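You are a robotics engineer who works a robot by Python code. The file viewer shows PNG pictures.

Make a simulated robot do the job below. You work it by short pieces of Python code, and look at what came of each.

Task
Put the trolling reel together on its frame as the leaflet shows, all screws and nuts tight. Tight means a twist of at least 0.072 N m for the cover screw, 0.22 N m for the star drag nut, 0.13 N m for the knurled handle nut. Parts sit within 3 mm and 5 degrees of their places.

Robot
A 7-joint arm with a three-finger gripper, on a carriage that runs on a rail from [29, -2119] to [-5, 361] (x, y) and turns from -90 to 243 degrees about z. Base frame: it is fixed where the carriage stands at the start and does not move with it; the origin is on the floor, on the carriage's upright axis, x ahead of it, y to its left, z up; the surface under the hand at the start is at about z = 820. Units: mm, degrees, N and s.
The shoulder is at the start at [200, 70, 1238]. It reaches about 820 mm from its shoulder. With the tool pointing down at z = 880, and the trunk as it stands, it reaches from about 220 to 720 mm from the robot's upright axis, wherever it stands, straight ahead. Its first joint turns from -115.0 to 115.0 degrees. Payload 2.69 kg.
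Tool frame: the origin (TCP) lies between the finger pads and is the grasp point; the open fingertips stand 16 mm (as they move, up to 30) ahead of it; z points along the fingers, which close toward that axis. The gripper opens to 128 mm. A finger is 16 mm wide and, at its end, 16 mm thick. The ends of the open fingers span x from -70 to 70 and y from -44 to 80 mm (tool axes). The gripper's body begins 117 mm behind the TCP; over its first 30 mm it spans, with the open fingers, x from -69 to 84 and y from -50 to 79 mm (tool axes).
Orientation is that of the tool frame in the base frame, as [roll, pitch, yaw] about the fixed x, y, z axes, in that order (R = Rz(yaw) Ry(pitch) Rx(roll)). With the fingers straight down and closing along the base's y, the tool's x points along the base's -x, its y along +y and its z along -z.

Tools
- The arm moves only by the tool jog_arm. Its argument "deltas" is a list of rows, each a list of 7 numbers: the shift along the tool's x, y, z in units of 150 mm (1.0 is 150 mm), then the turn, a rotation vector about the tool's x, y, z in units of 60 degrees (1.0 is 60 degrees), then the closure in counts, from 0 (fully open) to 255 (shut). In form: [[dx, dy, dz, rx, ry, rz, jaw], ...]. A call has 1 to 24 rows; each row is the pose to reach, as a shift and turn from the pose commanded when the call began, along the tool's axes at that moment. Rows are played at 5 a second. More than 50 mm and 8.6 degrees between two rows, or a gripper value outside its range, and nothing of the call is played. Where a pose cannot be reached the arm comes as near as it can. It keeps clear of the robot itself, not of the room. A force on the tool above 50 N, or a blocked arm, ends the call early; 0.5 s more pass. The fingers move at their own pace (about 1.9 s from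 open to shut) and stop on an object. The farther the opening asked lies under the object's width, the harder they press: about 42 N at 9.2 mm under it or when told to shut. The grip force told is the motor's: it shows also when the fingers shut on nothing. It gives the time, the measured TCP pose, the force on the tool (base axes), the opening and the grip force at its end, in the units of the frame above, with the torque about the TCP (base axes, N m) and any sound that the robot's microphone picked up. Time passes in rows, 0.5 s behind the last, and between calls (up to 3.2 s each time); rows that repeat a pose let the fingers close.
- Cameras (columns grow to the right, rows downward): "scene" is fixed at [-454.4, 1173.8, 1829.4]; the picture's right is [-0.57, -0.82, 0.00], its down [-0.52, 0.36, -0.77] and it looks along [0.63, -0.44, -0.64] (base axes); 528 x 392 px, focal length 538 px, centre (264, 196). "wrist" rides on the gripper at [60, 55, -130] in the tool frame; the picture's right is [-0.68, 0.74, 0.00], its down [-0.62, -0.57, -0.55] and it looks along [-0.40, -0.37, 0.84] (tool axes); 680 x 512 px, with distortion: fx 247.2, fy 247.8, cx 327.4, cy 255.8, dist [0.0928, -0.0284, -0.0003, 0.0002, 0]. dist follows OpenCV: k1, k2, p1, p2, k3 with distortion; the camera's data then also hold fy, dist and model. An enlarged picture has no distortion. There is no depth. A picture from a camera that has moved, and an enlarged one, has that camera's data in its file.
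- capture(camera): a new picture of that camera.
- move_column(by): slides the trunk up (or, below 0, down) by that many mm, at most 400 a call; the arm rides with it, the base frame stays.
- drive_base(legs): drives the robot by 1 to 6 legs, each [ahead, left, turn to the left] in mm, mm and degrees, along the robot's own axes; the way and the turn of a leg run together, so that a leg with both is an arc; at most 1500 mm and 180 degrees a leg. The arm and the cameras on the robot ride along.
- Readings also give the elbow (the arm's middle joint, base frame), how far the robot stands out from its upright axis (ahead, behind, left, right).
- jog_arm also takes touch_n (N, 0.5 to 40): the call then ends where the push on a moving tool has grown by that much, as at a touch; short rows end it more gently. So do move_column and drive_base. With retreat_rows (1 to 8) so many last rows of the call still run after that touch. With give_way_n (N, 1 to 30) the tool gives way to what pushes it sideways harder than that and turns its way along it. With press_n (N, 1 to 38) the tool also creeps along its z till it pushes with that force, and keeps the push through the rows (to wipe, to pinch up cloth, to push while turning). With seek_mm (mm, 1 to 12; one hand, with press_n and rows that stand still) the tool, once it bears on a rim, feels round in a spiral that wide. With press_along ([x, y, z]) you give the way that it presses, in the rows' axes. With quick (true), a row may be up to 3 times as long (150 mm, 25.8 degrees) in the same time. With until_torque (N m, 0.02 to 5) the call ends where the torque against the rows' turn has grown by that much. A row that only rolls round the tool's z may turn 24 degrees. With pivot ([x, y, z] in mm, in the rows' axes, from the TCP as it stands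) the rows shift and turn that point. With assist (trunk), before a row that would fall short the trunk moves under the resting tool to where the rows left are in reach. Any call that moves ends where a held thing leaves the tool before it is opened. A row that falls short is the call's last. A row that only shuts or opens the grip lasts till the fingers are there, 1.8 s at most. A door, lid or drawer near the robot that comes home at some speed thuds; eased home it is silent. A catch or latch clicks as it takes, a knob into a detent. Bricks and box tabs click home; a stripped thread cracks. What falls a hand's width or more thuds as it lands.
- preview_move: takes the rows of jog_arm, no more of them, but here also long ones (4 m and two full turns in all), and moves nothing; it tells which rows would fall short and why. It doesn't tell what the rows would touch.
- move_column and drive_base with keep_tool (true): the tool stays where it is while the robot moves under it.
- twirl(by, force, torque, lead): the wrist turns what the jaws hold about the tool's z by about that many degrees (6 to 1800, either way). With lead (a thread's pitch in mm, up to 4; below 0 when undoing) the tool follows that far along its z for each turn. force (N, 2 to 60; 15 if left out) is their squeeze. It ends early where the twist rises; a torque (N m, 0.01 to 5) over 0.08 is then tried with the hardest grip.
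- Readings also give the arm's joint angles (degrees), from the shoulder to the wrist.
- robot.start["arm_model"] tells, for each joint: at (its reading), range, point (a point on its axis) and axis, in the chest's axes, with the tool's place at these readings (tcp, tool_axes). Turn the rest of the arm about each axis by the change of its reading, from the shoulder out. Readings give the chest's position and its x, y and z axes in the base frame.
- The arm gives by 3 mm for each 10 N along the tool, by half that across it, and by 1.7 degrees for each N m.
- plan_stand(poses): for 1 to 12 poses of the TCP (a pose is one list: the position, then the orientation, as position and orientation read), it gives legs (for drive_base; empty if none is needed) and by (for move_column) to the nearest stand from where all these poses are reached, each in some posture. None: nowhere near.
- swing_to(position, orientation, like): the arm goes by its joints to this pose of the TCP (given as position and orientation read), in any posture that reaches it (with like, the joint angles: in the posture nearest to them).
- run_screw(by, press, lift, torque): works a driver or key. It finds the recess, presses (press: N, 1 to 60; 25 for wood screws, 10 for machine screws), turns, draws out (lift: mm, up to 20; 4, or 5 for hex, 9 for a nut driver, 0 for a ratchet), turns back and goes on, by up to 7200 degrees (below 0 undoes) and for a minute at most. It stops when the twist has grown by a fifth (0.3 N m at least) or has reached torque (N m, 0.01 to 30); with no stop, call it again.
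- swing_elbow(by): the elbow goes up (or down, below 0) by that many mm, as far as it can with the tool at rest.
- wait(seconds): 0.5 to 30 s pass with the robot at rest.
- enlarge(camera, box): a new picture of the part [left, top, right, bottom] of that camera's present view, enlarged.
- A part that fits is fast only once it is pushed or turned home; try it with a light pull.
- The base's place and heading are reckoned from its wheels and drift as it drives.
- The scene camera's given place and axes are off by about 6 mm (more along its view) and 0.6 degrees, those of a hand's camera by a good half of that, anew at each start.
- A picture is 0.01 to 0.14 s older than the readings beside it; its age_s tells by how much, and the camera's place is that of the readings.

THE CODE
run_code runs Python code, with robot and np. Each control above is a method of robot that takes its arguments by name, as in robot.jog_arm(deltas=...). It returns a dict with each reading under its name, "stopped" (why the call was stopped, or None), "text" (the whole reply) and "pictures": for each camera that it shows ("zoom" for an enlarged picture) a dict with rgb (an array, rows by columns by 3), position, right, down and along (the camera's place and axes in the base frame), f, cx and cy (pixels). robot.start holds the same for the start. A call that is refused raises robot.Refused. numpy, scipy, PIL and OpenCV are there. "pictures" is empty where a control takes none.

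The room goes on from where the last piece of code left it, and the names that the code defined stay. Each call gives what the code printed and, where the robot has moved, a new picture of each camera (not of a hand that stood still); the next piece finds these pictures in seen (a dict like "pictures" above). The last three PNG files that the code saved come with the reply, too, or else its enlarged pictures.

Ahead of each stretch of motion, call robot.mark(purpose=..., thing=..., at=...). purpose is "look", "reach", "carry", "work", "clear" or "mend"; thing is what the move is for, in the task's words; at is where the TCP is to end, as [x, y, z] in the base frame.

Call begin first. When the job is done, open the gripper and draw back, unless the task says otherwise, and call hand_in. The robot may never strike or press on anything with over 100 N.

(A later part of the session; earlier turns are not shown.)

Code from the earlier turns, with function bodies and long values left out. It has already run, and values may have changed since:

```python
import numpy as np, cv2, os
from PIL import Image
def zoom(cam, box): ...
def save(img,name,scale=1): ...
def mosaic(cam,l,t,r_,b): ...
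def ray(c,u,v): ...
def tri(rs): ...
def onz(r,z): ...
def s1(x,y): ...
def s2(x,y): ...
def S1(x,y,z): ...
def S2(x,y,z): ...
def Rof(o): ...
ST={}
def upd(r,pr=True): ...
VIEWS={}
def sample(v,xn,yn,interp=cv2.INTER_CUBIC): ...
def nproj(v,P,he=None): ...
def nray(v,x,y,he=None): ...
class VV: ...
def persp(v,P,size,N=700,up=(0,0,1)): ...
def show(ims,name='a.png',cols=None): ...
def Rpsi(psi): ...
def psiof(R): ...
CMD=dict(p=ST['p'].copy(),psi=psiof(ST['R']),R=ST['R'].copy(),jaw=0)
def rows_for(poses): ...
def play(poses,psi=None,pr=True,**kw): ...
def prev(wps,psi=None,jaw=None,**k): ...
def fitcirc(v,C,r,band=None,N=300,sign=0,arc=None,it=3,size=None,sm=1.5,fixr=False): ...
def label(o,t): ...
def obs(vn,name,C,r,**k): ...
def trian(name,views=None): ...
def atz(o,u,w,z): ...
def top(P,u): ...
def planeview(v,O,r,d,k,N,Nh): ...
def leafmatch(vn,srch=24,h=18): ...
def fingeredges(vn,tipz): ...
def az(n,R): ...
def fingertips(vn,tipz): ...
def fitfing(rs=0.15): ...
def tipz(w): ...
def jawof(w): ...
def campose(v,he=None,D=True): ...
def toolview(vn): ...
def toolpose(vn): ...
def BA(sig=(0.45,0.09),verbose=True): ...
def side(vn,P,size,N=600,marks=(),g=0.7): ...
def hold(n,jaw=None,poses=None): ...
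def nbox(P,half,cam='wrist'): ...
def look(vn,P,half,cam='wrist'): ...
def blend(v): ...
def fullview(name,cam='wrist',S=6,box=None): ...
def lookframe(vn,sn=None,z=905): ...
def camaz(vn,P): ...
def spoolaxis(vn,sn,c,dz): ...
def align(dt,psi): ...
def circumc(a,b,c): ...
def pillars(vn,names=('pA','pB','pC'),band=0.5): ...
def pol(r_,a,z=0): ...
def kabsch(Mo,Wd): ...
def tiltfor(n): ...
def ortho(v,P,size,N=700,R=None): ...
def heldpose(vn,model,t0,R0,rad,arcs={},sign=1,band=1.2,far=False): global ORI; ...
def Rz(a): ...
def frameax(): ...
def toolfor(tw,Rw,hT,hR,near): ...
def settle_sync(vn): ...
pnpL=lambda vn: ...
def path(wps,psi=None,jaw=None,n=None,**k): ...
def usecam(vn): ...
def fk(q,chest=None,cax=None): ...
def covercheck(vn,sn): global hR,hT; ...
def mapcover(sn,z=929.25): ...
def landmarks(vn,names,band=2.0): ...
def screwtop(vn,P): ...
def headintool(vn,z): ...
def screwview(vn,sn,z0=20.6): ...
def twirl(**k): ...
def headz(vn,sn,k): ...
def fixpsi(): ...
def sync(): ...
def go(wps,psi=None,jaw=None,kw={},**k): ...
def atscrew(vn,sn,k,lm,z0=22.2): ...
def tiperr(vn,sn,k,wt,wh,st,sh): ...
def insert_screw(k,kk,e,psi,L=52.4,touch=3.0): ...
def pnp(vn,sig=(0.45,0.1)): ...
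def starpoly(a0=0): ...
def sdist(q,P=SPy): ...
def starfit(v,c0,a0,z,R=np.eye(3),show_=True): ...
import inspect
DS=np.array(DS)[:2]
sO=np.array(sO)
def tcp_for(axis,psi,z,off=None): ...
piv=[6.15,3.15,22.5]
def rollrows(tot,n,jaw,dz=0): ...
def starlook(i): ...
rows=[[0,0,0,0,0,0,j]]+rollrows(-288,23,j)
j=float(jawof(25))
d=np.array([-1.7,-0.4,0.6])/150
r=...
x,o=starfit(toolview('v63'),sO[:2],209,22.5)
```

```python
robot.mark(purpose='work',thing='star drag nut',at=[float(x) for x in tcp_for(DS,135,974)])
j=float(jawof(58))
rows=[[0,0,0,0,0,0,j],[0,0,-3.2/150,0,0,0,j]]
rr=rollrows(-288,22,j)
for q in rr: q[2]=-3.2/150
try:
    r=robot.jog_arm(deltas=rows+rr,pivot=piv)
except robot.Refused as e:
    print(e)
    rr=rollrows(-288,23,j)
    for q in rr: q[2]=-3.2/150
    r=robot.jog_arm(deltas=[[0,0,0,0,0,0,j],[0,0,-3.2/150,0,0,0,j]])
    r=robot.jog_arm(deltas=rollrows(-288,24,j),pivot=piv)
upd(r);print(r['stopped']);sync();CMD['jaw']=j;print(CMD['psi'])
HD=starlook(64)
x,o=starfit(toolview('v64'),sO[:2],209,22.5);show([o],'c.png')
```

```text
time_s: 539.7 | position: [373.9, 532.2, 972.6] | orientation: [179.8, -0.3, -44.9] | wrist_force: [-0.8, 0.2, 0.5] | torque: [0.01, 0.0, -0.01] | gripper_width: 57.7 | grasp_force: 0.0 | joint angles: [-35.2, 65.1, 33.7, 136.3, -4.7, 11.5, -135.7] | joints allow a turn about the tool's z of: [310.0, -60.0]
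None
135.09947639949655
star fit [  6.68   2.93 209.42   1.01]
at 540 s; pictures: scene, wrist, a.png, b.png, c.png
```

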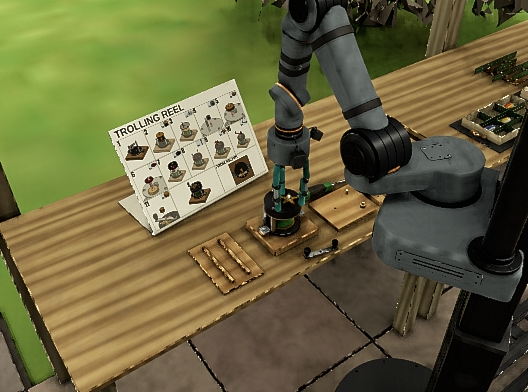

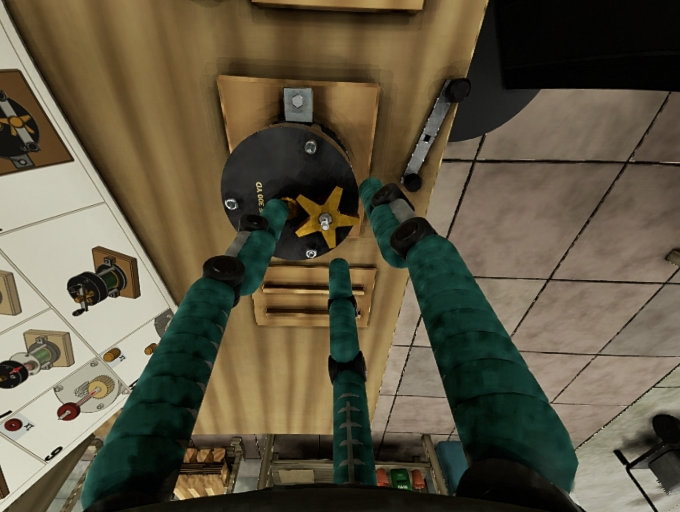

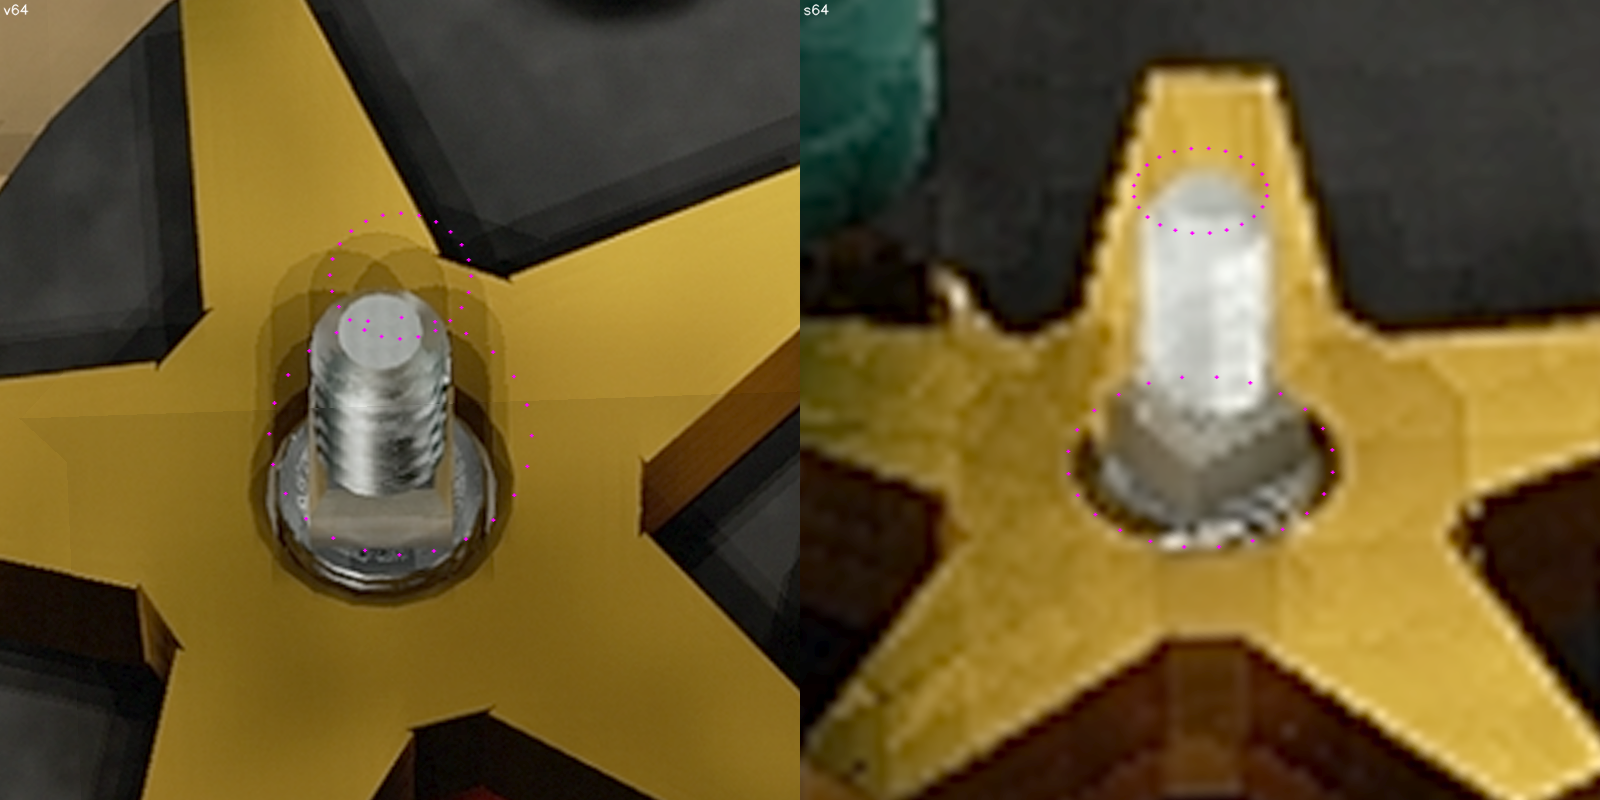

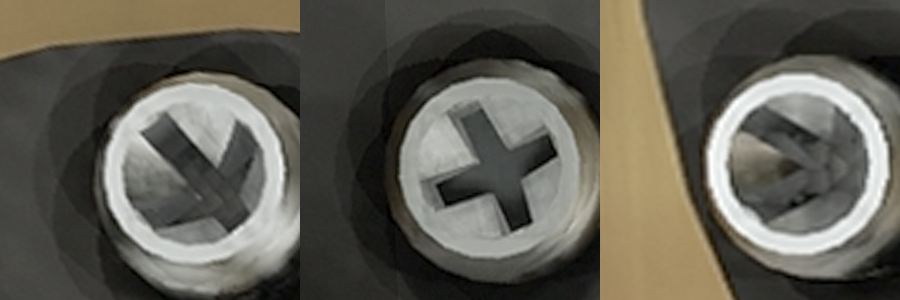

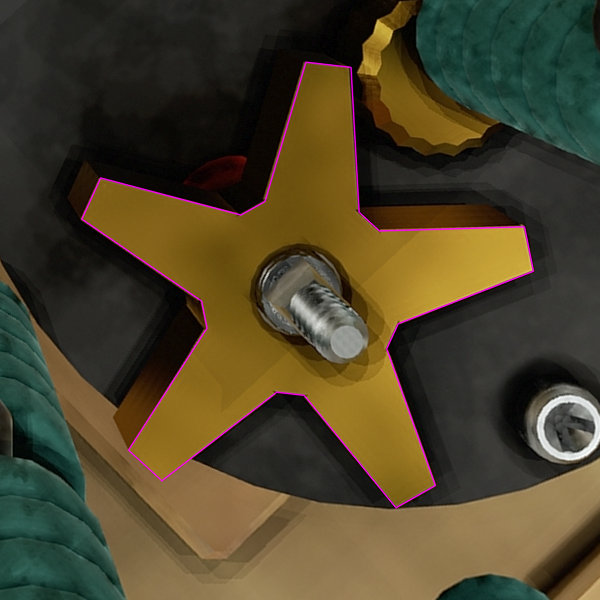

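```python
j=float(jawof(25))
r=robot.jog_arm(deltas=[[0,0,0,0,0,0,j]]*4);upd(r);CMD['jaw']=j;sync()
if abs(r['gripper_width']-31.5)<1.5:
    for k in range(2):
        robot.mark(purpose='work',thing='star drag nut',at=[float(x) for x in tcp_for(DS,CMD['psi']-144,973)])
        r=robot.jog_arm(deltas=rollrows(144,24,j,dz=0.3),pivot=piv,until_torque=0.14);upd(r);sync();print(r['stopped'],CMD['psi'])
        if r['stopped']: break
print(r['text'])
HD=starlook(65)
```

```text
time_s: 541.2 | position: [374.4, 531.7, 972.5] | orientation: [179.8, -0.3, -44.7] | wrist_force: [1.2, -0.8, 0.3] | mean force: [0.45, -0.64, 0.09] | torque: [0.0, -0.01, 0.07] | gripper_width: 31.7 | grasp_force: 25.7 | joint angles: [-35.2, 65.1, 33.7, 136.2, -4.9, 11.5, -135.5] | joints allow a turn about the tool's z of: [310.0, -60.0]
time_s: 546.4 | position: [383.0, 523.4, 971.8] | orientation: [-179.7, 0.1, 170.9] | wrist_force: [0.5, -2.9, -0.4] | torque: [0.01, 0.03, 0.05] | gripper_width: 31.7 | grasp_force: 25.2 | joint angles: [-46.7, 80.7, 36.5, 126.2, -6.0, 20.0, 1.5] | joints allow a turn about the tool's z of: [170.0, -200.0]
None -9.10026180005238
time_s: 551.5 | position: [369.3, 526.4, 971.7] | orientation: [179.8, 0.0, 27.3] | wrist_force: [-0.6, -1.9, 0.6] | torque: [-0.01, -0.01, 0.05] | gripper_width: 31.7 | grasp_force: 25.7 | joint angles: [-55.4, 89.2, 37.6, 123.2, -6.3, 22.1, 144.7] | joints allow a turn about the tool's z of: [30.0, -350.0]
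None -152.70000000000002
time_s: 551.5
position: [369.3, 526.4, 971.7]
orientation: [179.8, 0.0, 27.3]
wrist_force: [-0.6, -1.9, 0.6]
torque: [-0.01, -0.01, 0.05]
gripper_width: 31.7
grasp_force: 25.7
joint angles: [-55.4, 89.2, 37.6, 123.2, -6.3, 22.1, 144.7]
elbow: [258.1, 534.9, 1464.0]
joints allow a turn about the tool's z of: [30.0, -350.0]
trunk travel left (down, up): [-872.0, 118.0]
robot x, y, heading: [-4.3, 355.2, 30.4]
stands out: [489.0, 1440.0, 261.0, 2393.0]
chest position: [-4.5, 358.5, 1254.4]
chest axes: [[0.8611, 0.5084, 0.0], [-0.5084, 0.8611, 0.0002], [0.0001, -0.0002, 1.0]]
at 551 s; pictures: scene, wrist, a.png, b.png
```

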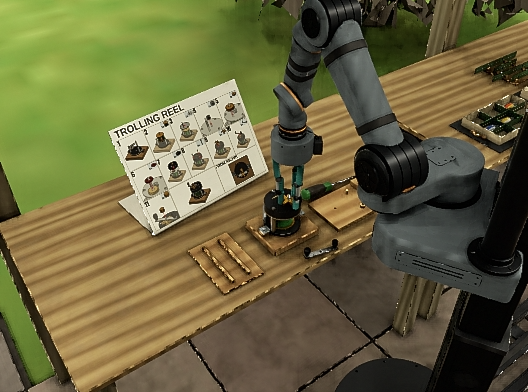

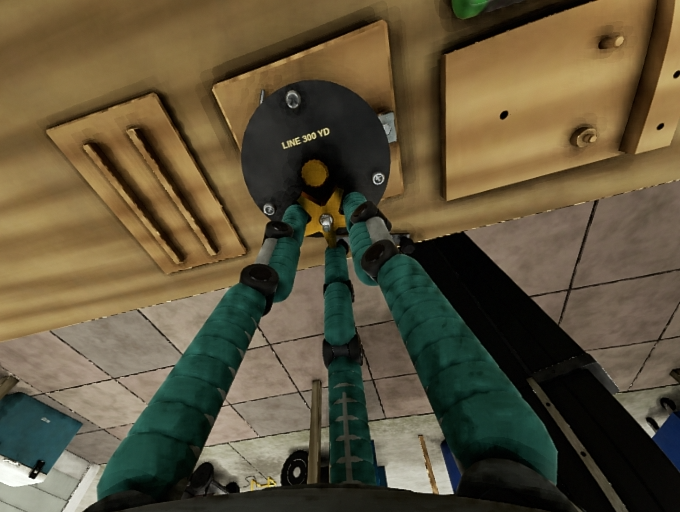

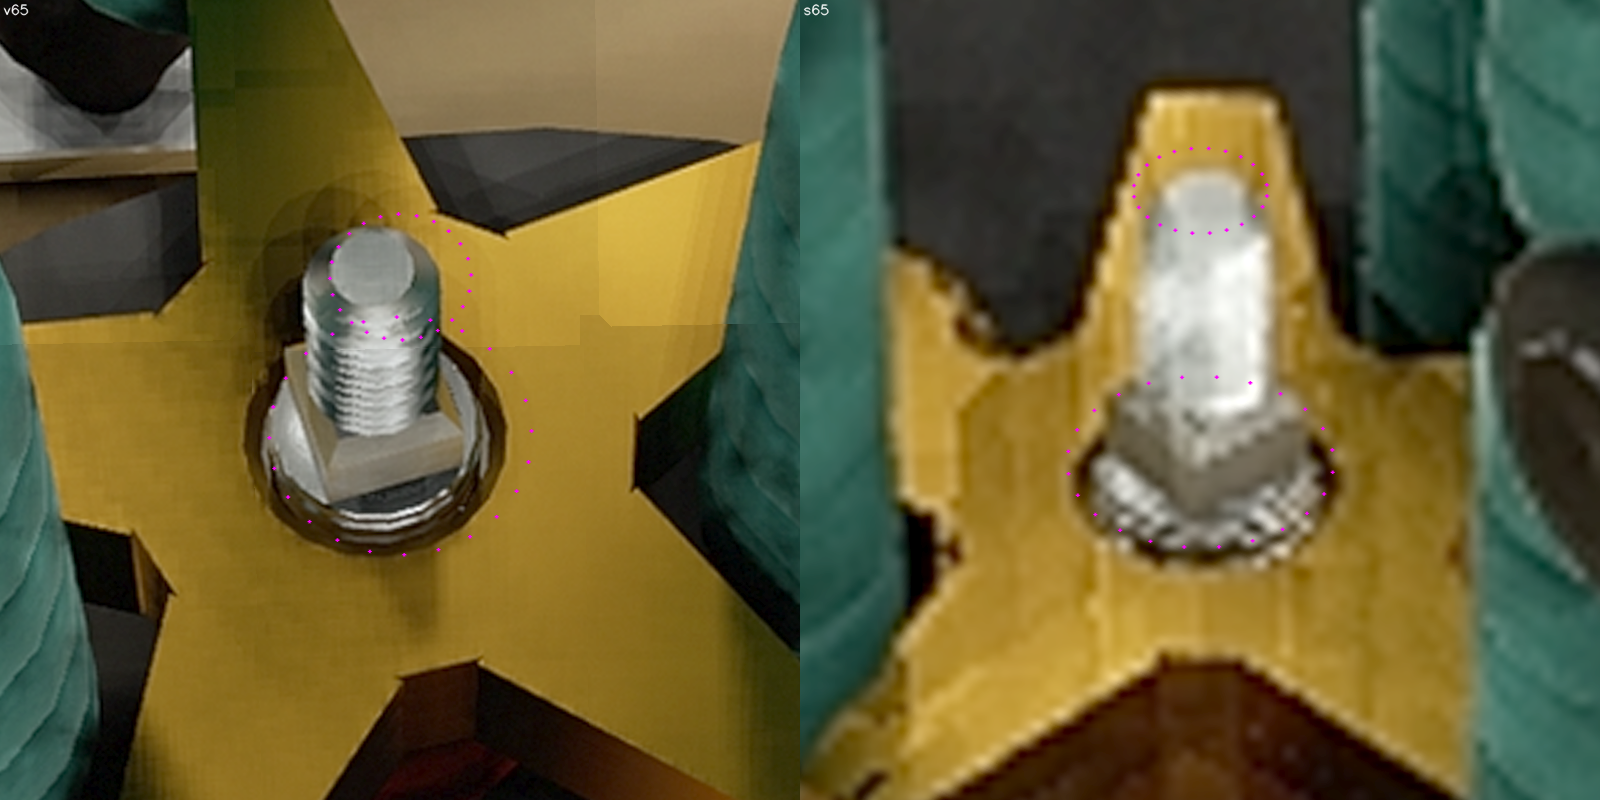

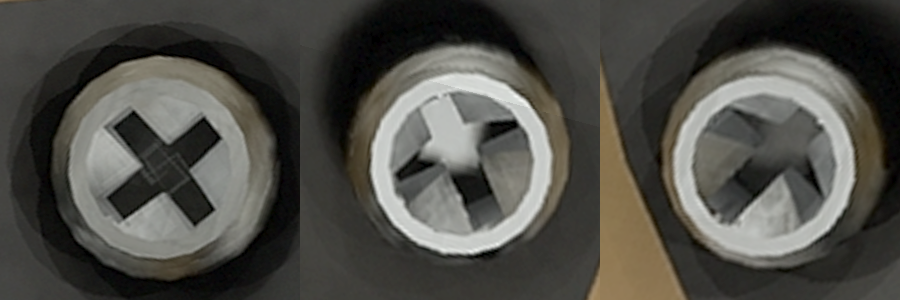

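```python
def star_stroke(i,back=288,up=1.5,ut=0.14):
    robot.mark(purpose='work',thing='star drag nut',at=[float(x) for x in tcp_for(DS,CMD['psi']+back,973)])
    j=float(jawof(58));n=min(23,int(np.ceil(back/13)))
    rr=rollrows(-back,n,j,dz=-up)
    r=robot.jog_arm(deltas=[[0,0,0,0,0,0,j]]+rr,pivot=piv);upd(r);sync();CMD['jaw']=j
    look('v%d'%i,[395,527,940],75)
    x,o=starfit(toolview('v%d'%i),sO[:2],209,23.5);show([o],'c.png')
    e=x[:2]-np.array([6.2,3.1])
    if np.linalg.norm(e)>3 or abs(x[2]-209.5)>4: print('off');return
    j=float(jawof(25));d=np.r_[e*(0.7 if np.linalg.norm(e)>0.8 else 0),0]/150
    r=robot.jog_arm(deltas=[[*map(float,d),0,0,0,j]]*4);upd(r);CMD['jaw']=j;sync()
    if abs(r['gripper_width']-31.5)>1.5: return
    for k in range(int(round(back/144))):
        robot.mark(purpose='work',thing='star drag nut',at=[float(x) for x in tcp_for(DS,CMD['psi']-144,973)])
        r=robot.jog_arm(deltas=rollrows(144,24,j,dz=0.3),pivot=piv,until_torque=ut);upd(r);sync();print(r['stopped'],CMD['psi'])
        if r['stopped']: break
    return r
r=star_stroke(66,288,2.0)
HD=starlook(67)
```

```text
time_s: 557.2 | position: [375.4, 533.6, 974.5] | orientation: [180.0, -0.3, -44.6] | wrist_force: [0.1, 0.0, 0.9] | torque: [0.03, 0.02, -0.02] | gripper_width: 57.5 | grasp_force: 0.1 | joint angles: [-33.4, 62.7, 32.8, 137.5, -4.8, 11.1, -134.8] | joints allow a turn about the tool's z of: [310.0, -60.0]
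star fit [  7.32   3.72 209.74   1.01]
time_s: 558.7 | position: [376.1, 532.7, 973.6] | orientation: [179.9, -0.3, -44.6] | wrist_force: [-0.2, -0.7, -0.3] | mean force: [0.1, -0.55, 0.55] | torque: [-0.01, 0.02, 0.01] | gripper_width: 31.6 | grasp_force: 25.3 | joint angles: [-33.3, 62.7, 32.7, 137.5, -4.8, 11.2, -135.0] | joints allow a turn about the tool's z of: [310.0, -60.0]
time_s: 564.0 | position: [381.7, 522.6, 973.6] | orientation: [-179.9, 0.2, 171.1] | wrist_force: [0.9, 1.1, -0.3] | torque: [-0.04, 0.0, 0.0] | gripper_width: 31.6 | grasp_force: 25.3 | joint angles: [-45.5, 79.8, 36.4, 127.1, -4.8, 19.0, 0.3] | joints allow a turn about the tool's z of: [170.0, -200.0]
None -8.900174533146753
time_s: 567.5 | position: [374.8, 520.4, 972.3] | orientation: [180.0, -0.1, 88.1] | wrist_force: [-1.3, -0.3, -1.0] | torque: [0.02, 0.03, -0.07] | gripper_width: 31.6 | grasp_force: 25.6 | joint angles: [-52.3, 87.4, 37.3, 124.2, -5.4, 21.4, 81.8] | joints allow a turn about the tool's z of: [90.0, -280.0] | stopped in row 15: the torque grew by the amount asked; the commanded pose is now the measured one
stopped in row 15: the torque grew by the amount asked; the commanded pose is now the measured one -91.90000000000003
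at 568 s; pictures: scene, wrist, c.png, a.png, b.png
```

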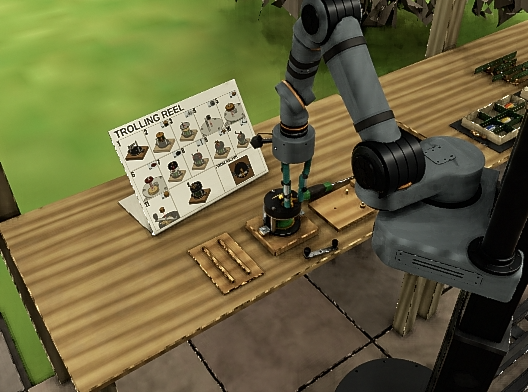

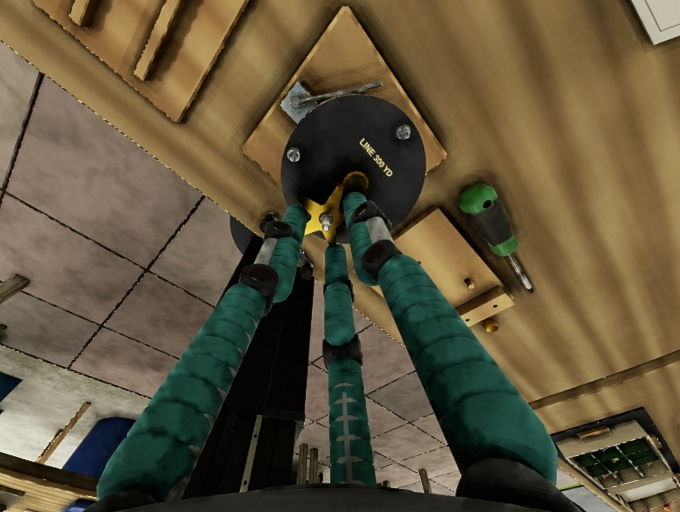

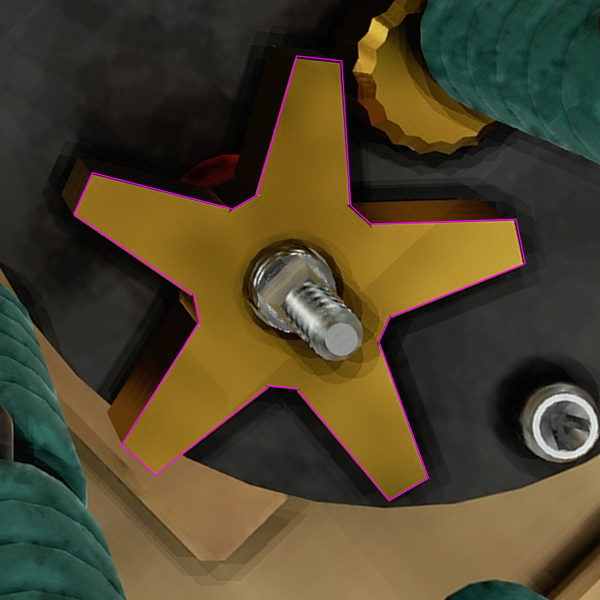

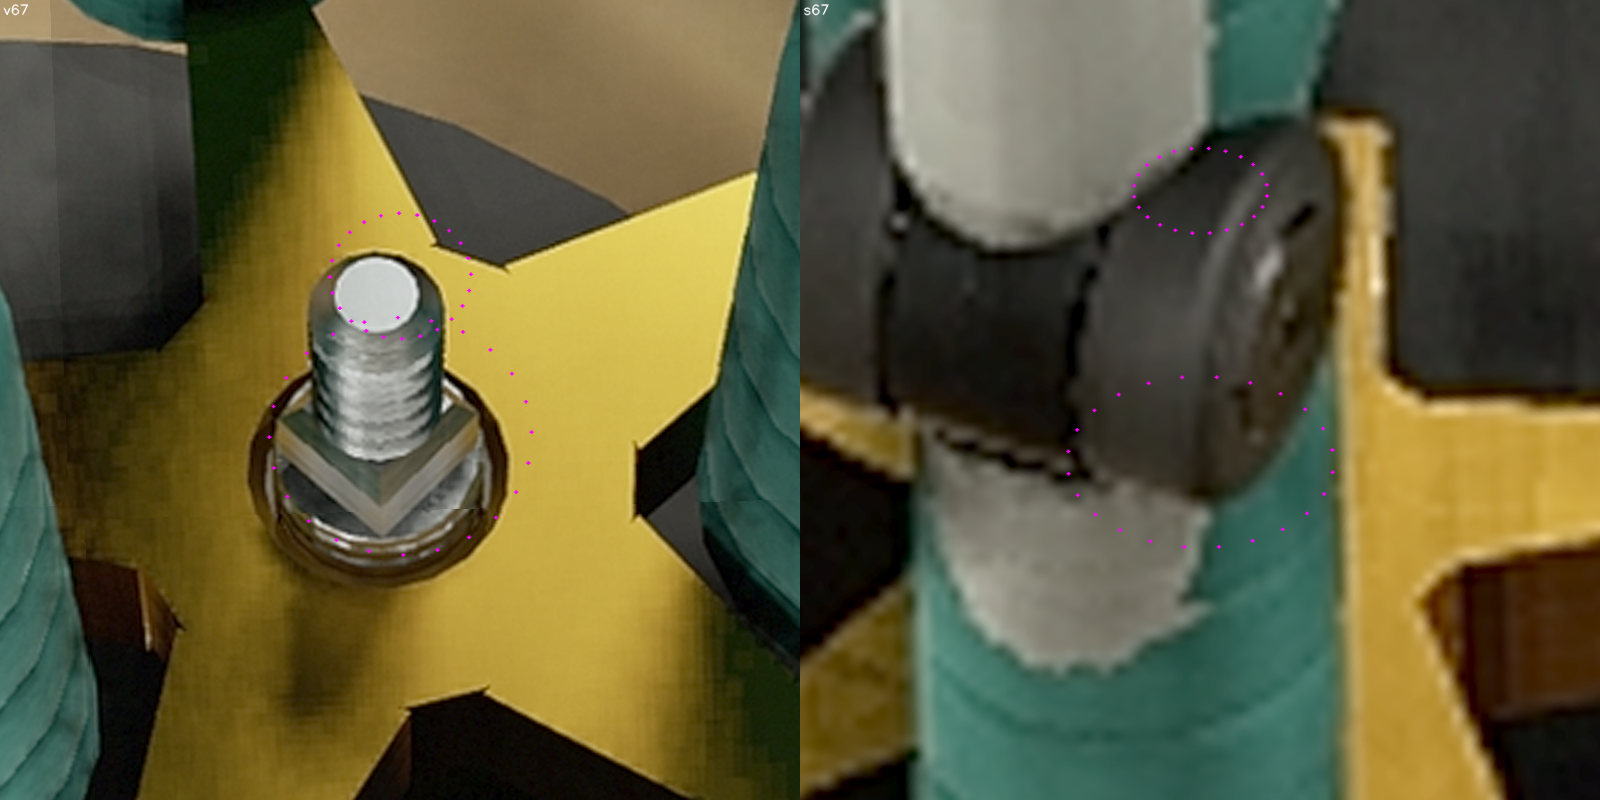

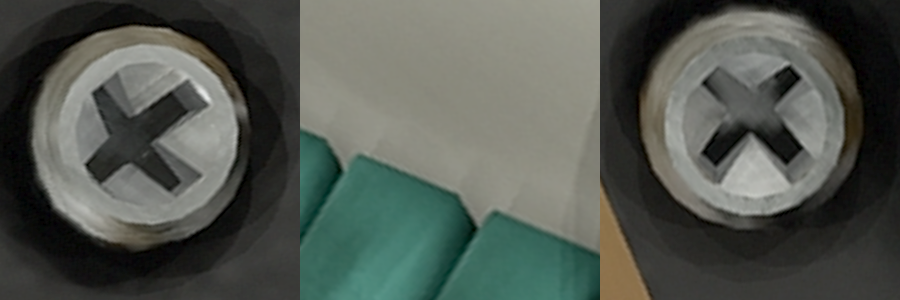

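```python
robot.mark(purpose='work',thing='star drag nut',at=[float(x) for x in tcp_for(DS,CMD['psi']-15,972.3)])
j=CMD['jaw']
def axtorque(r,off):
    T=np.array(r['torque']);F=np.array(r.get('mean_force',r['wrist_force']));d=ST['R']@np.array(off)/1000
    return (T-np.cross(d,F))[2]
r=robot.jog_arm(deltas=rollrows(10,10,j),pivot=piv,until_torque=0.42);upd(r);sync();print(r['stopped'],CMD['psi'],axtorque(r,piv))
print(list(r.keys()))
```

```text
time_s: 571.3 | position: [373.8, 521.1, 974.2] | orientation: [-179.8, 0.0, 78.8] | wrist_force: [0.5, -0.4, 0.4] | torque: [-0.01, 0.01, 0.27] | gripper_width: 31.6 | grasp_force: 25.0 | joint angles: [-52.7, 87.8, 37.4, 124.1, -5.4, 21.6, 91.1] | joints allow a turn about the tool's z of: [80.0, -290.0]
None -101.19999999999999 0.27440114233001034
['stopped', 'text', 'time_s', 'position', 'orientation', 'wrist_force', 'torque', 'gripper_width', 'grasp_force', 'joint angles', 'elbow', "joints allow a turn about the tool's z of", 'trunk travel left (down, up)', 'robot x, y, heading', 'stands out', 'chest position', 'chest axes', 'pictures']
at 571 s; pictures: scene, wrist
```

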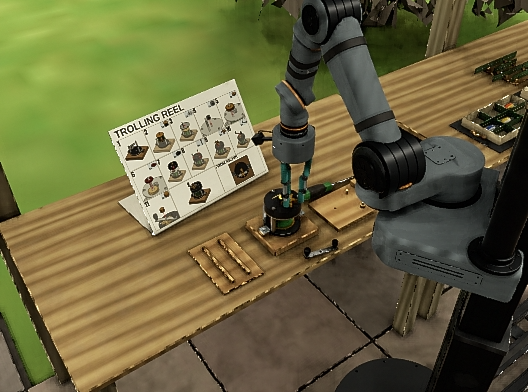

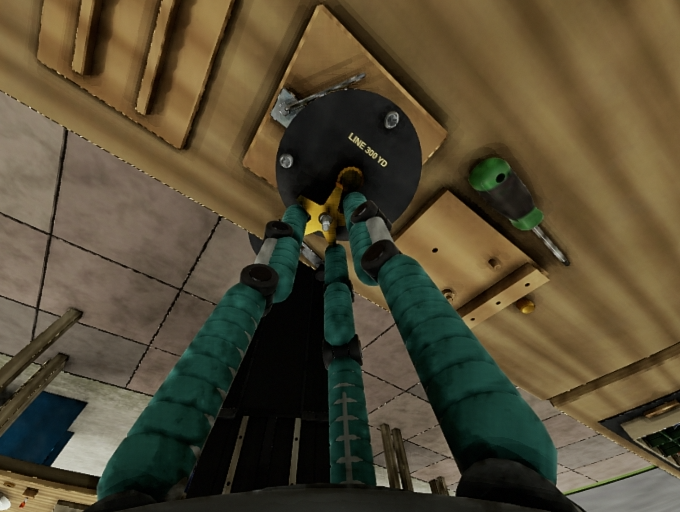

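```python
r=robot.jog_arm(deltas=rollrows(3,4,j),pivot=piv,until_torque=0.15);upd(r);sync();print(r['stopped'],CMD['psi'],axtorque(r,piv))
look('v68',[395,527,940],75)
x,o=starfit(toolview('v68'),sO[:2],209,24.5);show([o],'c.png')
```

```text
time_s: 572.4 | position: [373.6, 521.2, 974.2] | orientation: [-180.0, 0.0, 75.9] | wrist_force: [1.7, -2.5, -0.4] | torque: [-0.01, 0.0, 0.28] | gripper_width: 31.6 | grasp_force: 25.2 | joint angles: [-52.9, 87.9, 37.4, 124.1, -5.4, 21.5, 94.2] | joints allow a turn about the tool's z of: [80.0, -290.0]
None -104.1 0.3002187764582654
star fit [  6.02   2.62 208.47   1.01]
at 572 s; pictures: scene, wrist, c.png
```

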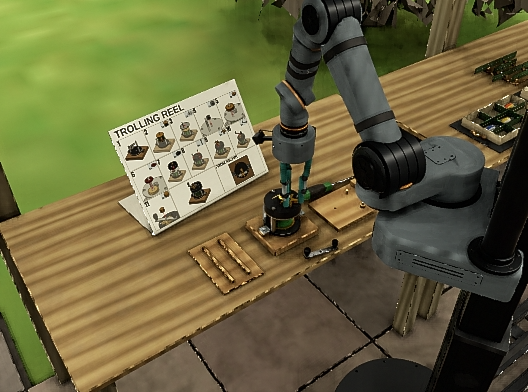

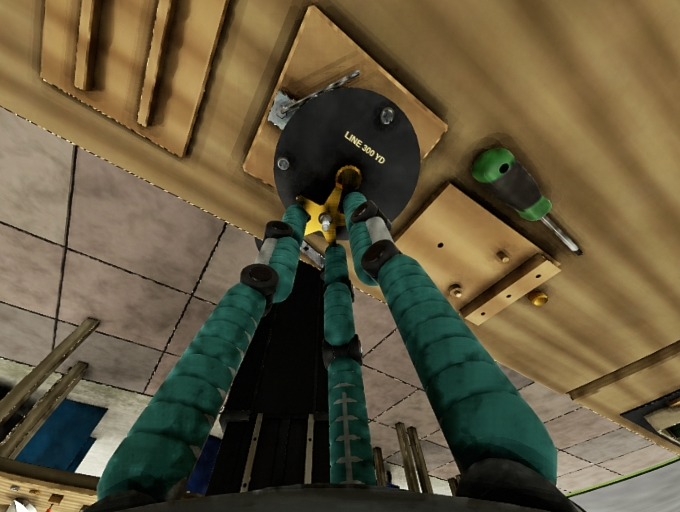

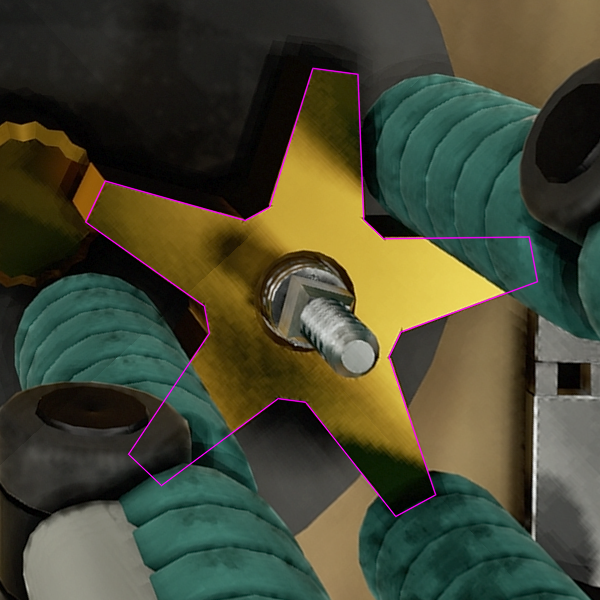

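```python
r=robot.jog_arm(deltas=rollrows(5,5,j),pivot=piv,until_torque=0.15);upd(r);sync();print(r['stopped'],CMD['psi'],axtorque(r,piv))
# measure the handle from the views at hand
print([k for k in VIEWS])
look('s69',[277,493,835],70,cam='scene')
ims=[]
for vn in ('v1','v2','v62','s69'):
    try: ims.append(label(ortho(VIEWS[vn],[277,493,823],130,650).gam(.7),vn))
    except Exception as e: print(vn,e)
show(ims,'a.png',2)
```

```text
time_s: 573.7 | position: [373.4, 521.4, 974.2] | orientation: [179.9, 0.0, 70.9] | wrist_force: [1.2, -0.1, 0.7] | torque: [-0.02, -0.02, 0.39] | gripper_width: 31.6 | grasp_force: 25.6 | joint angles: [-53.2, 88.1, 37.4, 124.0, -5.6, 21.6, 99.4] | joints allow a turn about the tool's z of: [70.0, -300.0]
None -109.1 0.3962240296907359
['v0', 's0', 'v1', 's1', 'v2', 's2', 'v3', 's3', 'v4', 's4', 'v5', 's5', 'v6', 's6', 'v7', 's7', 'v8', 's8', 'v9', 's9', 'v10', 's10', 'v11', 's11', 'v12', 's12', 'v13', 's13', 'v14', 's14', 'v15', 'v16', 's16', 'v17', 's17', 'v18', 'v19', 's19', 'v20', 'v21', 's21', 'v22', 's22', 'v23', 's23', 'v24', 's24', 'v25', 'v26', 's26', 'v27', 's27', 'v28', 's28', 'v29', 's29', 'v30', 'v31', 's31', 'v32', 's32', 'v33', 's33', 'v34', 's34', 'v35', 's35', 'v36', 'v37', 's37', 'v38', 's38', 'v39', 's39', 'v40', 's40', 'v41', 's41', 's42', 'v43', 's43', 'v44', 'v45', 's45', 'v46', 's46', 'v47', 's47', 'v48', 's48', 'v49', 's49', 'v50', 'v51', 's51', 'v52', 's52', 'v53', 's53', 'v54', 's54', 'v55', 's55', 'v56', 'v57', 'v58', 's58', 'v59', 's59', 'v60', 's60', 'v61', 's61', 'v62', 's62', 'v63', 's63', 'v64', 's64', 'v65', 's65', 'v66', 'v67', 's67', 'v68']
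at 574 s; pictures: scene, wrist, a.png
```

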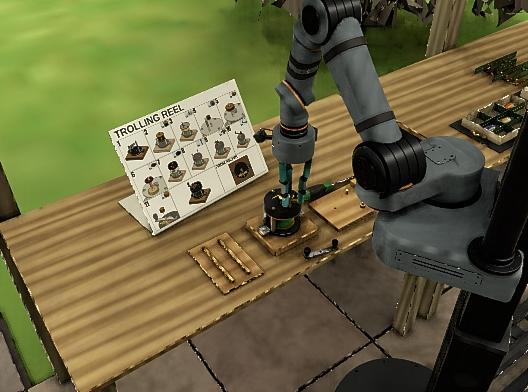

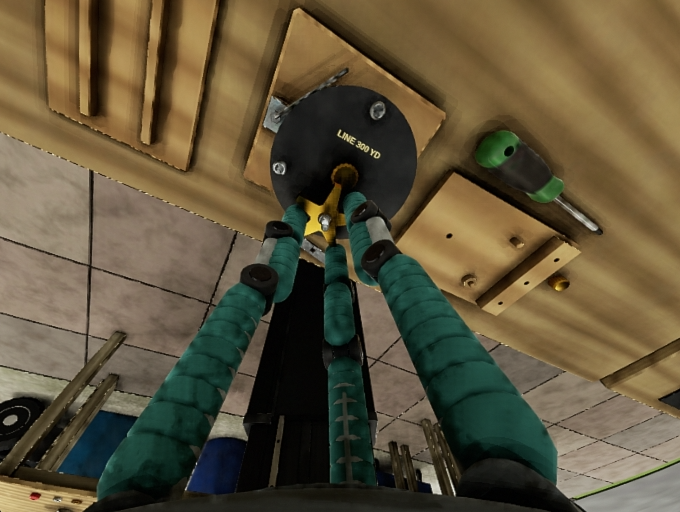

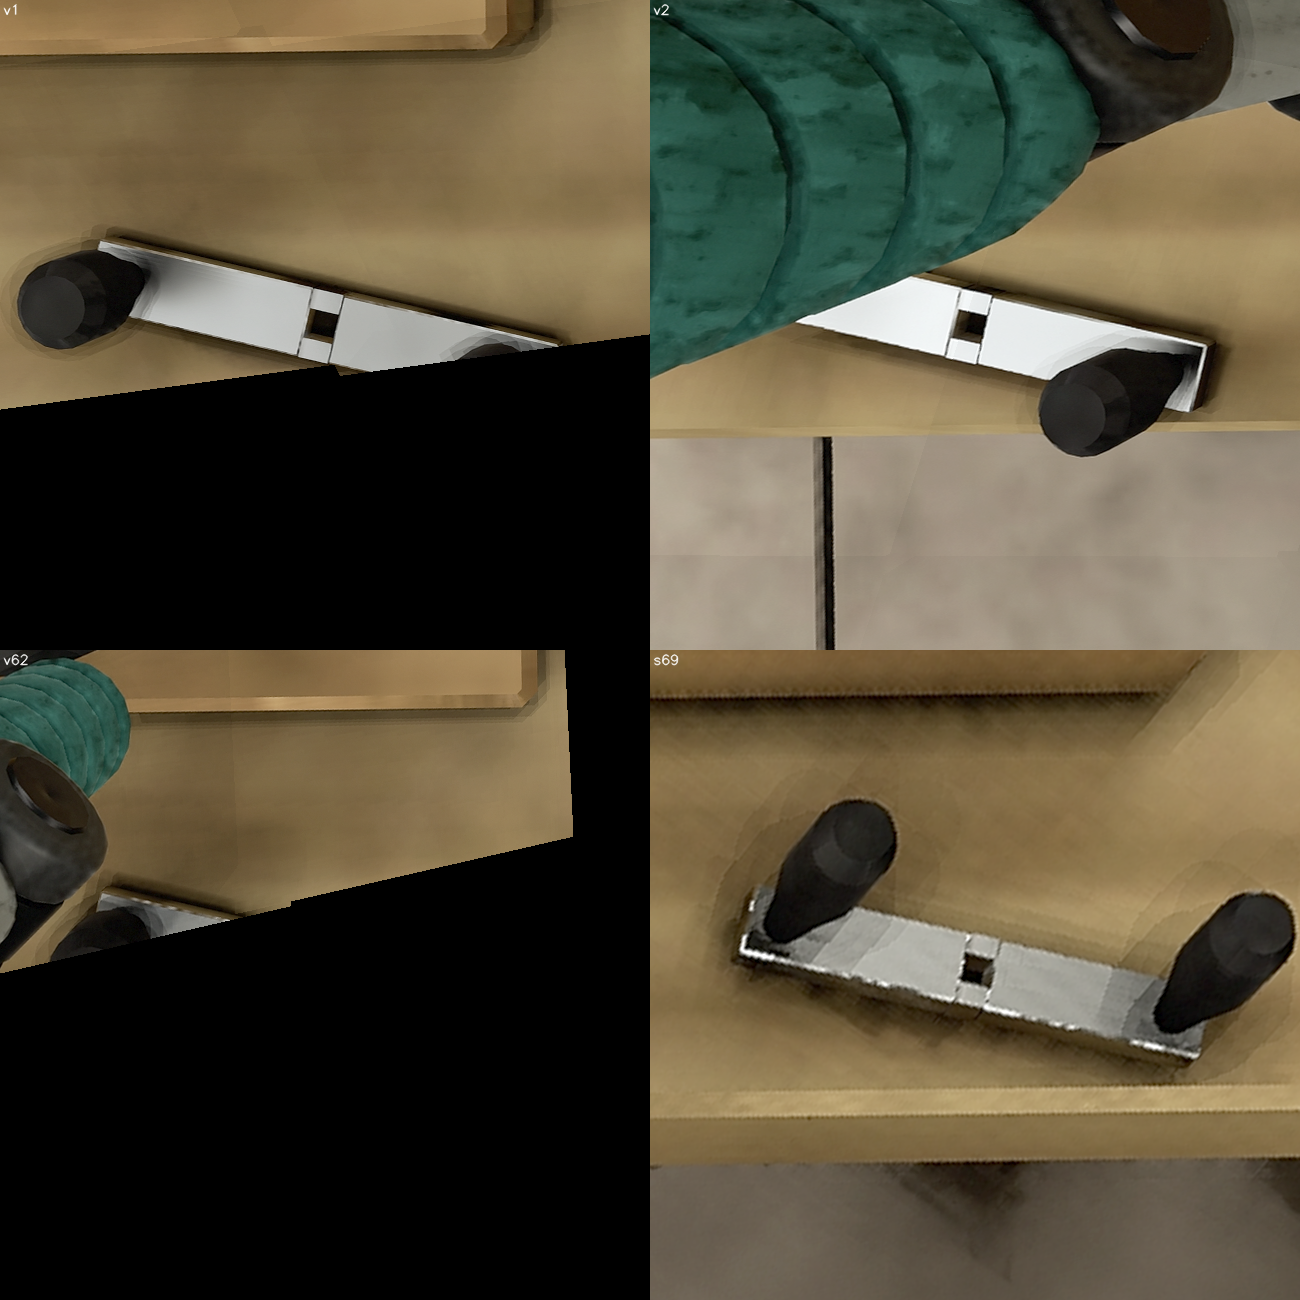

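```python
look('s70',[268,454,835],22,cam='scene');look('s71',[286,532,835],22,cam='scene')
a=side('s70',[268,454,835],44,800,g=.5);b=side('s71',[286,532,835],44,800,g=.5)
show([a,b],'a.png')
z=robot.enlarge(camera='scene',box=[205,150,265,195])['pictures']['zoom']['rgb'];Image.fromarray(z).save('b.png')
z=robot.enlarge(camera='scene',box=[140,175,220,235])['pictures']['zoom']['rgb'];Image.fromarray(z).save('c.png')
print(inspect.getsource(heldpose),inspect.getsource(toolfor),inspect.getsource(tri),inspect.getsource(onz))
```

```text
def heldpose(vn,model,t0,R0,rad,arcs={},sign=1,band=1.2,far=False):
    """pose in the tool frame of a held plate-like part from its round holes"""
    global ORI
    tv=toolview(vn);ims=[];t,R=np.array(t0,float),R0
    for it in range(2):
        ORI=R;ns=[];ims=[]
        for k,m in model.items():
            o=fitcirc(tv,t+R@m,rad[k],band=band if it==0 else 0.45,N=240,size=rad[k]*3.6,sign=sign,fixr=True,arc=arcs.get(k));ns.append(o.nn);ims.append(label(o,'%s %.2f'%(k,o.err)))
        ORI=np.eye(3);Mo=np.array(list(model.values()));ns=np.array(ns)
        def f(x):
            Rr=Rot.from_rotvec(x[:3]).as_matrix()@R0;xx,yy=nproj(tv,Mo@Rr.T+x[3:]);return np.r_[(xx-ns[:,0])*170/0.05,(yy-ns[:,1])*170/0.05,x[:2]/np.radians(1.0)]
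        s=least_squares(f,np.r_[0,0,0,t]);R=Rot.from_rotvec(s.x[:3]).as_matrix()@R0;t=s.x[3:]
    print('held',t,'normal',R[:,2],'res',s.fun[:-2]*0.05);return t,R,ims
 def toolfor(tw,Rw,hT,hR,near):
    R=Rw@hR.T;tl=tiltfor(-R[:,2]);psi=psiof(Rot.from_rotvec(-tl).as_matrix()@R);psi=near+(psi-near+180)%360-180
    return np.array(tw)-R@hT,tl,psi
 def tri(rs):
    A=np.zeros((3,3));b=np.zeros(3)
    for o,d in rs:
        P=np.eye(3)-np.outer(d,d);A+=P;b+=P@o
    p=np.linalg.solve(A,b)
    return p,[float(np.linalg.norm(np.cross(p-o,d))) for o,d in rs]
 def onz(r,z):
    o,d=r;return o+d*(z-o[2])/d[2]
at 574 s; pictures: a.png, b.png, c.png
```

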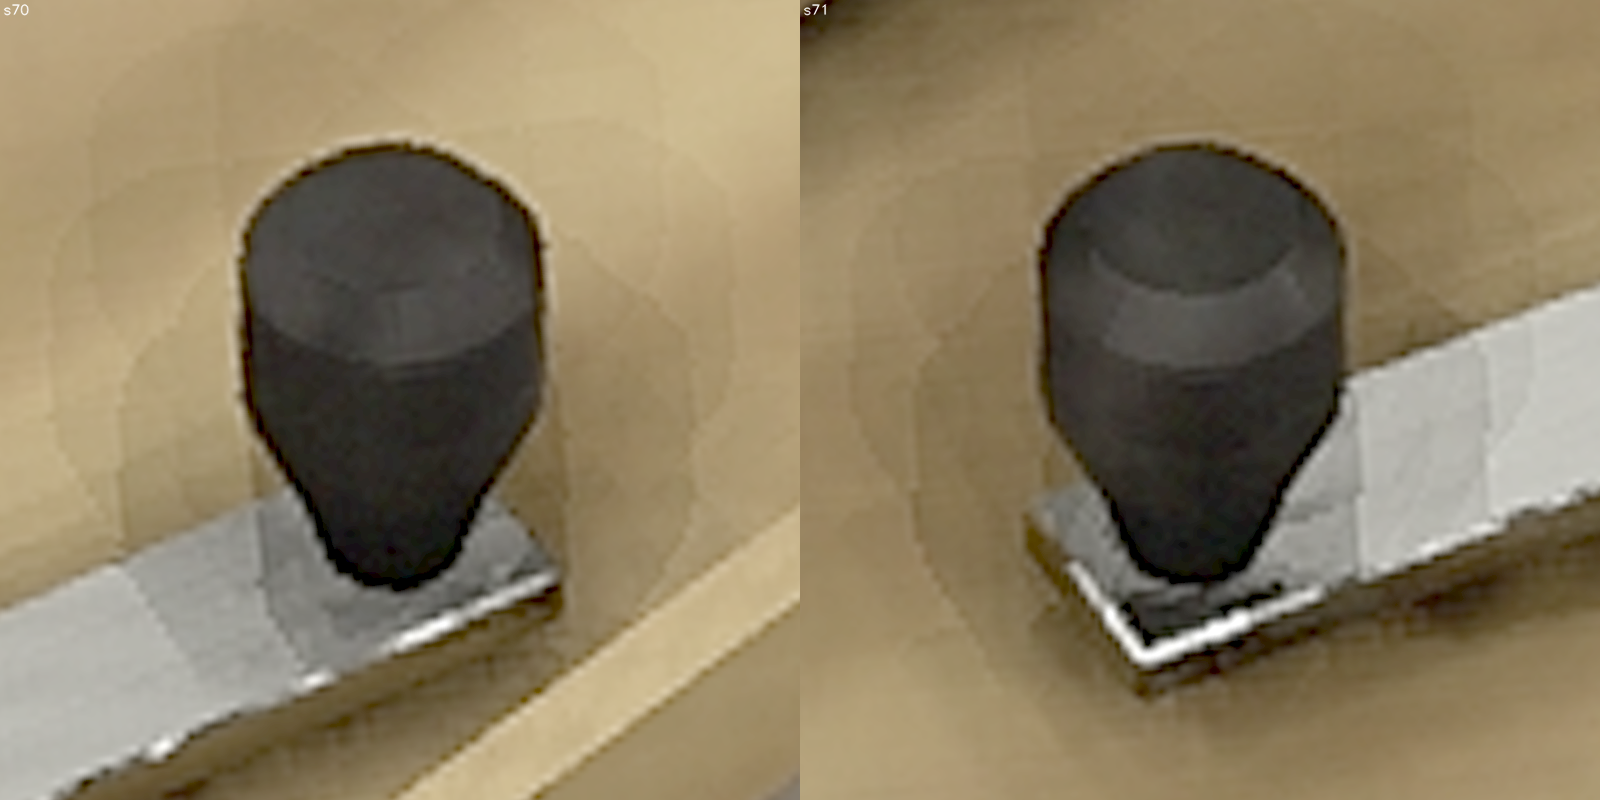

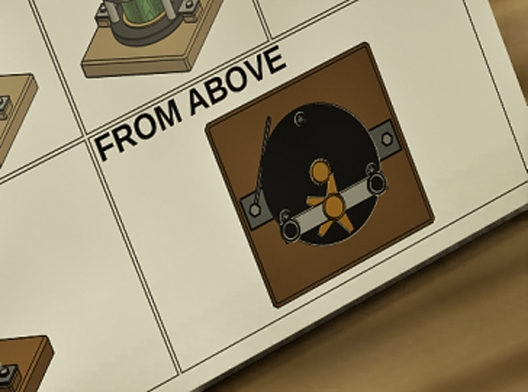

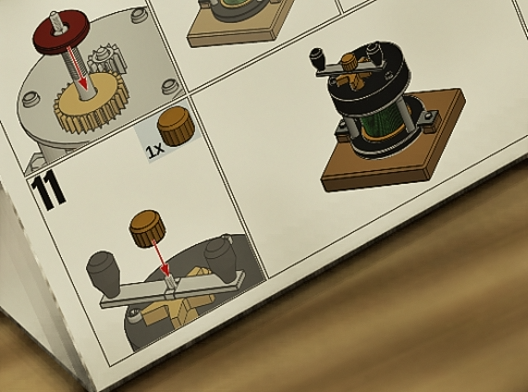

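```python
o1=ortho(VIEWS['v1'],[277,493,823],130,650);o2=ortho(VIEWS['v2'],[277,493,823],130,650);o3=ortho(VIEWS['s69'],[277,493,823],130,650)
print('hole',tri([o1.ray(322,324),o2.ray(970-650,325),o3.ray(977-650,969-650)]))
print('knobS top',tri([o2.ray(1072-650,414),a.ray(393,218)]))
print('knobN top',tri([o1.ray(51,304),b.ray(1194-800,218)]))
print('baseS',onz(a.ray(395,545),823.5),'baseN',onz(b.ray(392,540),823.5))
print(o2.w(1206-650,344),o2.w(1192-650,410),o1.w(100,242),o1.w(558,344))
```

```text
hole (array([277.39, 493.22, 823.99]), [0.05174005776957291, 0.10849724946030545, 0.10186840754678034])
knobS top (array([268.33, 454.45, 849.05]), [0.17212852186442534, 0.17212852186451372])
knobN top (array([286.59, 532.41, 849.16]), [0.3787873753036866, 0.3787873753036447])
baseS [268.39 454.   823.5 ] baseN [286.61 532.06 823.5 ]
[273.2 446.8 823. ] [260.  449.6 823. ] [293.6 538.  823. ] [273.2 446.4 823. ]
at 574 s; pictures: none, as the robot has not moved
```

```python
KS=np.array([268.3,454.3]);HO=np.array([277.4,493.2]);ha=76.8
p0=CMD['p'].copy()
wps=[p0+[0,0,38],[320,480,1005],[*KS,935],[*KS,888]]
prev(wps,-67,jawof(40))
prev([[*KS,861]],-67)
```

```text
every row is in reach
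every row is in reach
at 574 s; pictures: scene, wrist
```

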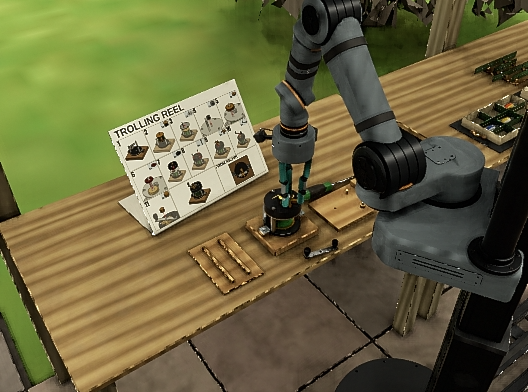

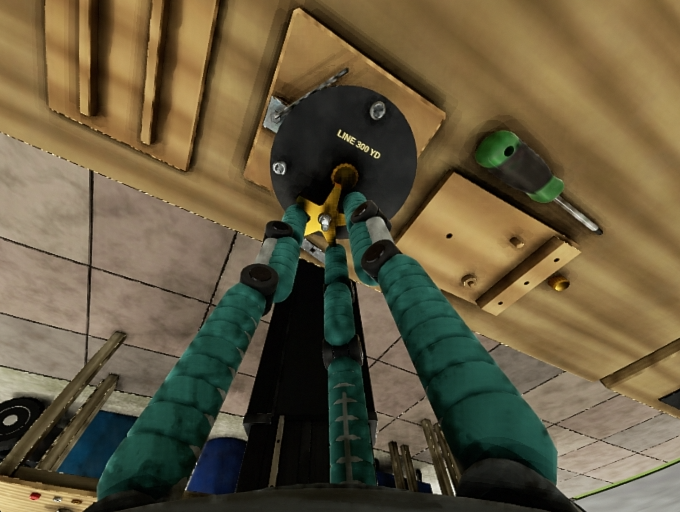

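```python
robot.mark(purpose='clear',thing='star drag nut',at=[float(x) for x in p0+[0,0,38]])
j=float(jawof(42))
r=play(hold(1,j))
robot.mark(purpose='reach',thing='handle',at=[*map(float,KS),861.])
r=go([p0+[0,0,42],[320,480,1008],[*KS,940],[*KS,886]],-67,j,n=14,rot_win=(0.3,0.85),rnd=20)
look('v72',[273,475,835],70)
o=ortho(VIEWS['v72'],[273,480,824],130,780).gam(.7);o2=ortho(VIEWS['v72'],[*KS,849],39,780).gam(.5)
o2.circ([*KS,849],6);show([o,o2])
```

```text
time_s: 574.2 | position: [371.7, 520.7, 973.6] | orientation: [-179.9, 0.0, 70.3] | wrist_force: [-0.4, 0.3, 0.3] | mean force: [0.58, -0.33, -0.35] | torque: [-0.01, -0.02, 0.02] | gripper_width: 41.6 | grasp_force: 0.1 | joint angles: [-53.3, 88.3, 37.4, 124.1, -5.5, 21.5, 99.9] | joints allow a turn about the tool's z of: [70.0, -300.0]
  cmd [373.4 521.4 974.2] -109.1 meas-cmd [-1.7 -0.7 -0.6] [ 0.07  0.19 -0.6 ] stopped: None
time_s: 577.5 | position: [265.4, 457.2, 885.3] | orientation: [-179.9, -0.3, 112.4] | wrist_force: [-0.6, -0.5, 0.4] | torque: [0.01, 0.0, -0.03] | gripper_width: 41.6 | grasp_force: 0.1 | joint angles: [-71.4, 120.8, 53.2, 131.3, 0.7, -5.0, 50.6] | joints allow a turn about the tool's z of: [280.0, -360.0]
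  cmd [268.3 454.3 886. ] -67 meas-cmd [-2.9  2.9 -0.7] [ 0.24  0.21 -0.6 ] stopped: None
at 577 s; pictures: scene, wrist, a.png
```

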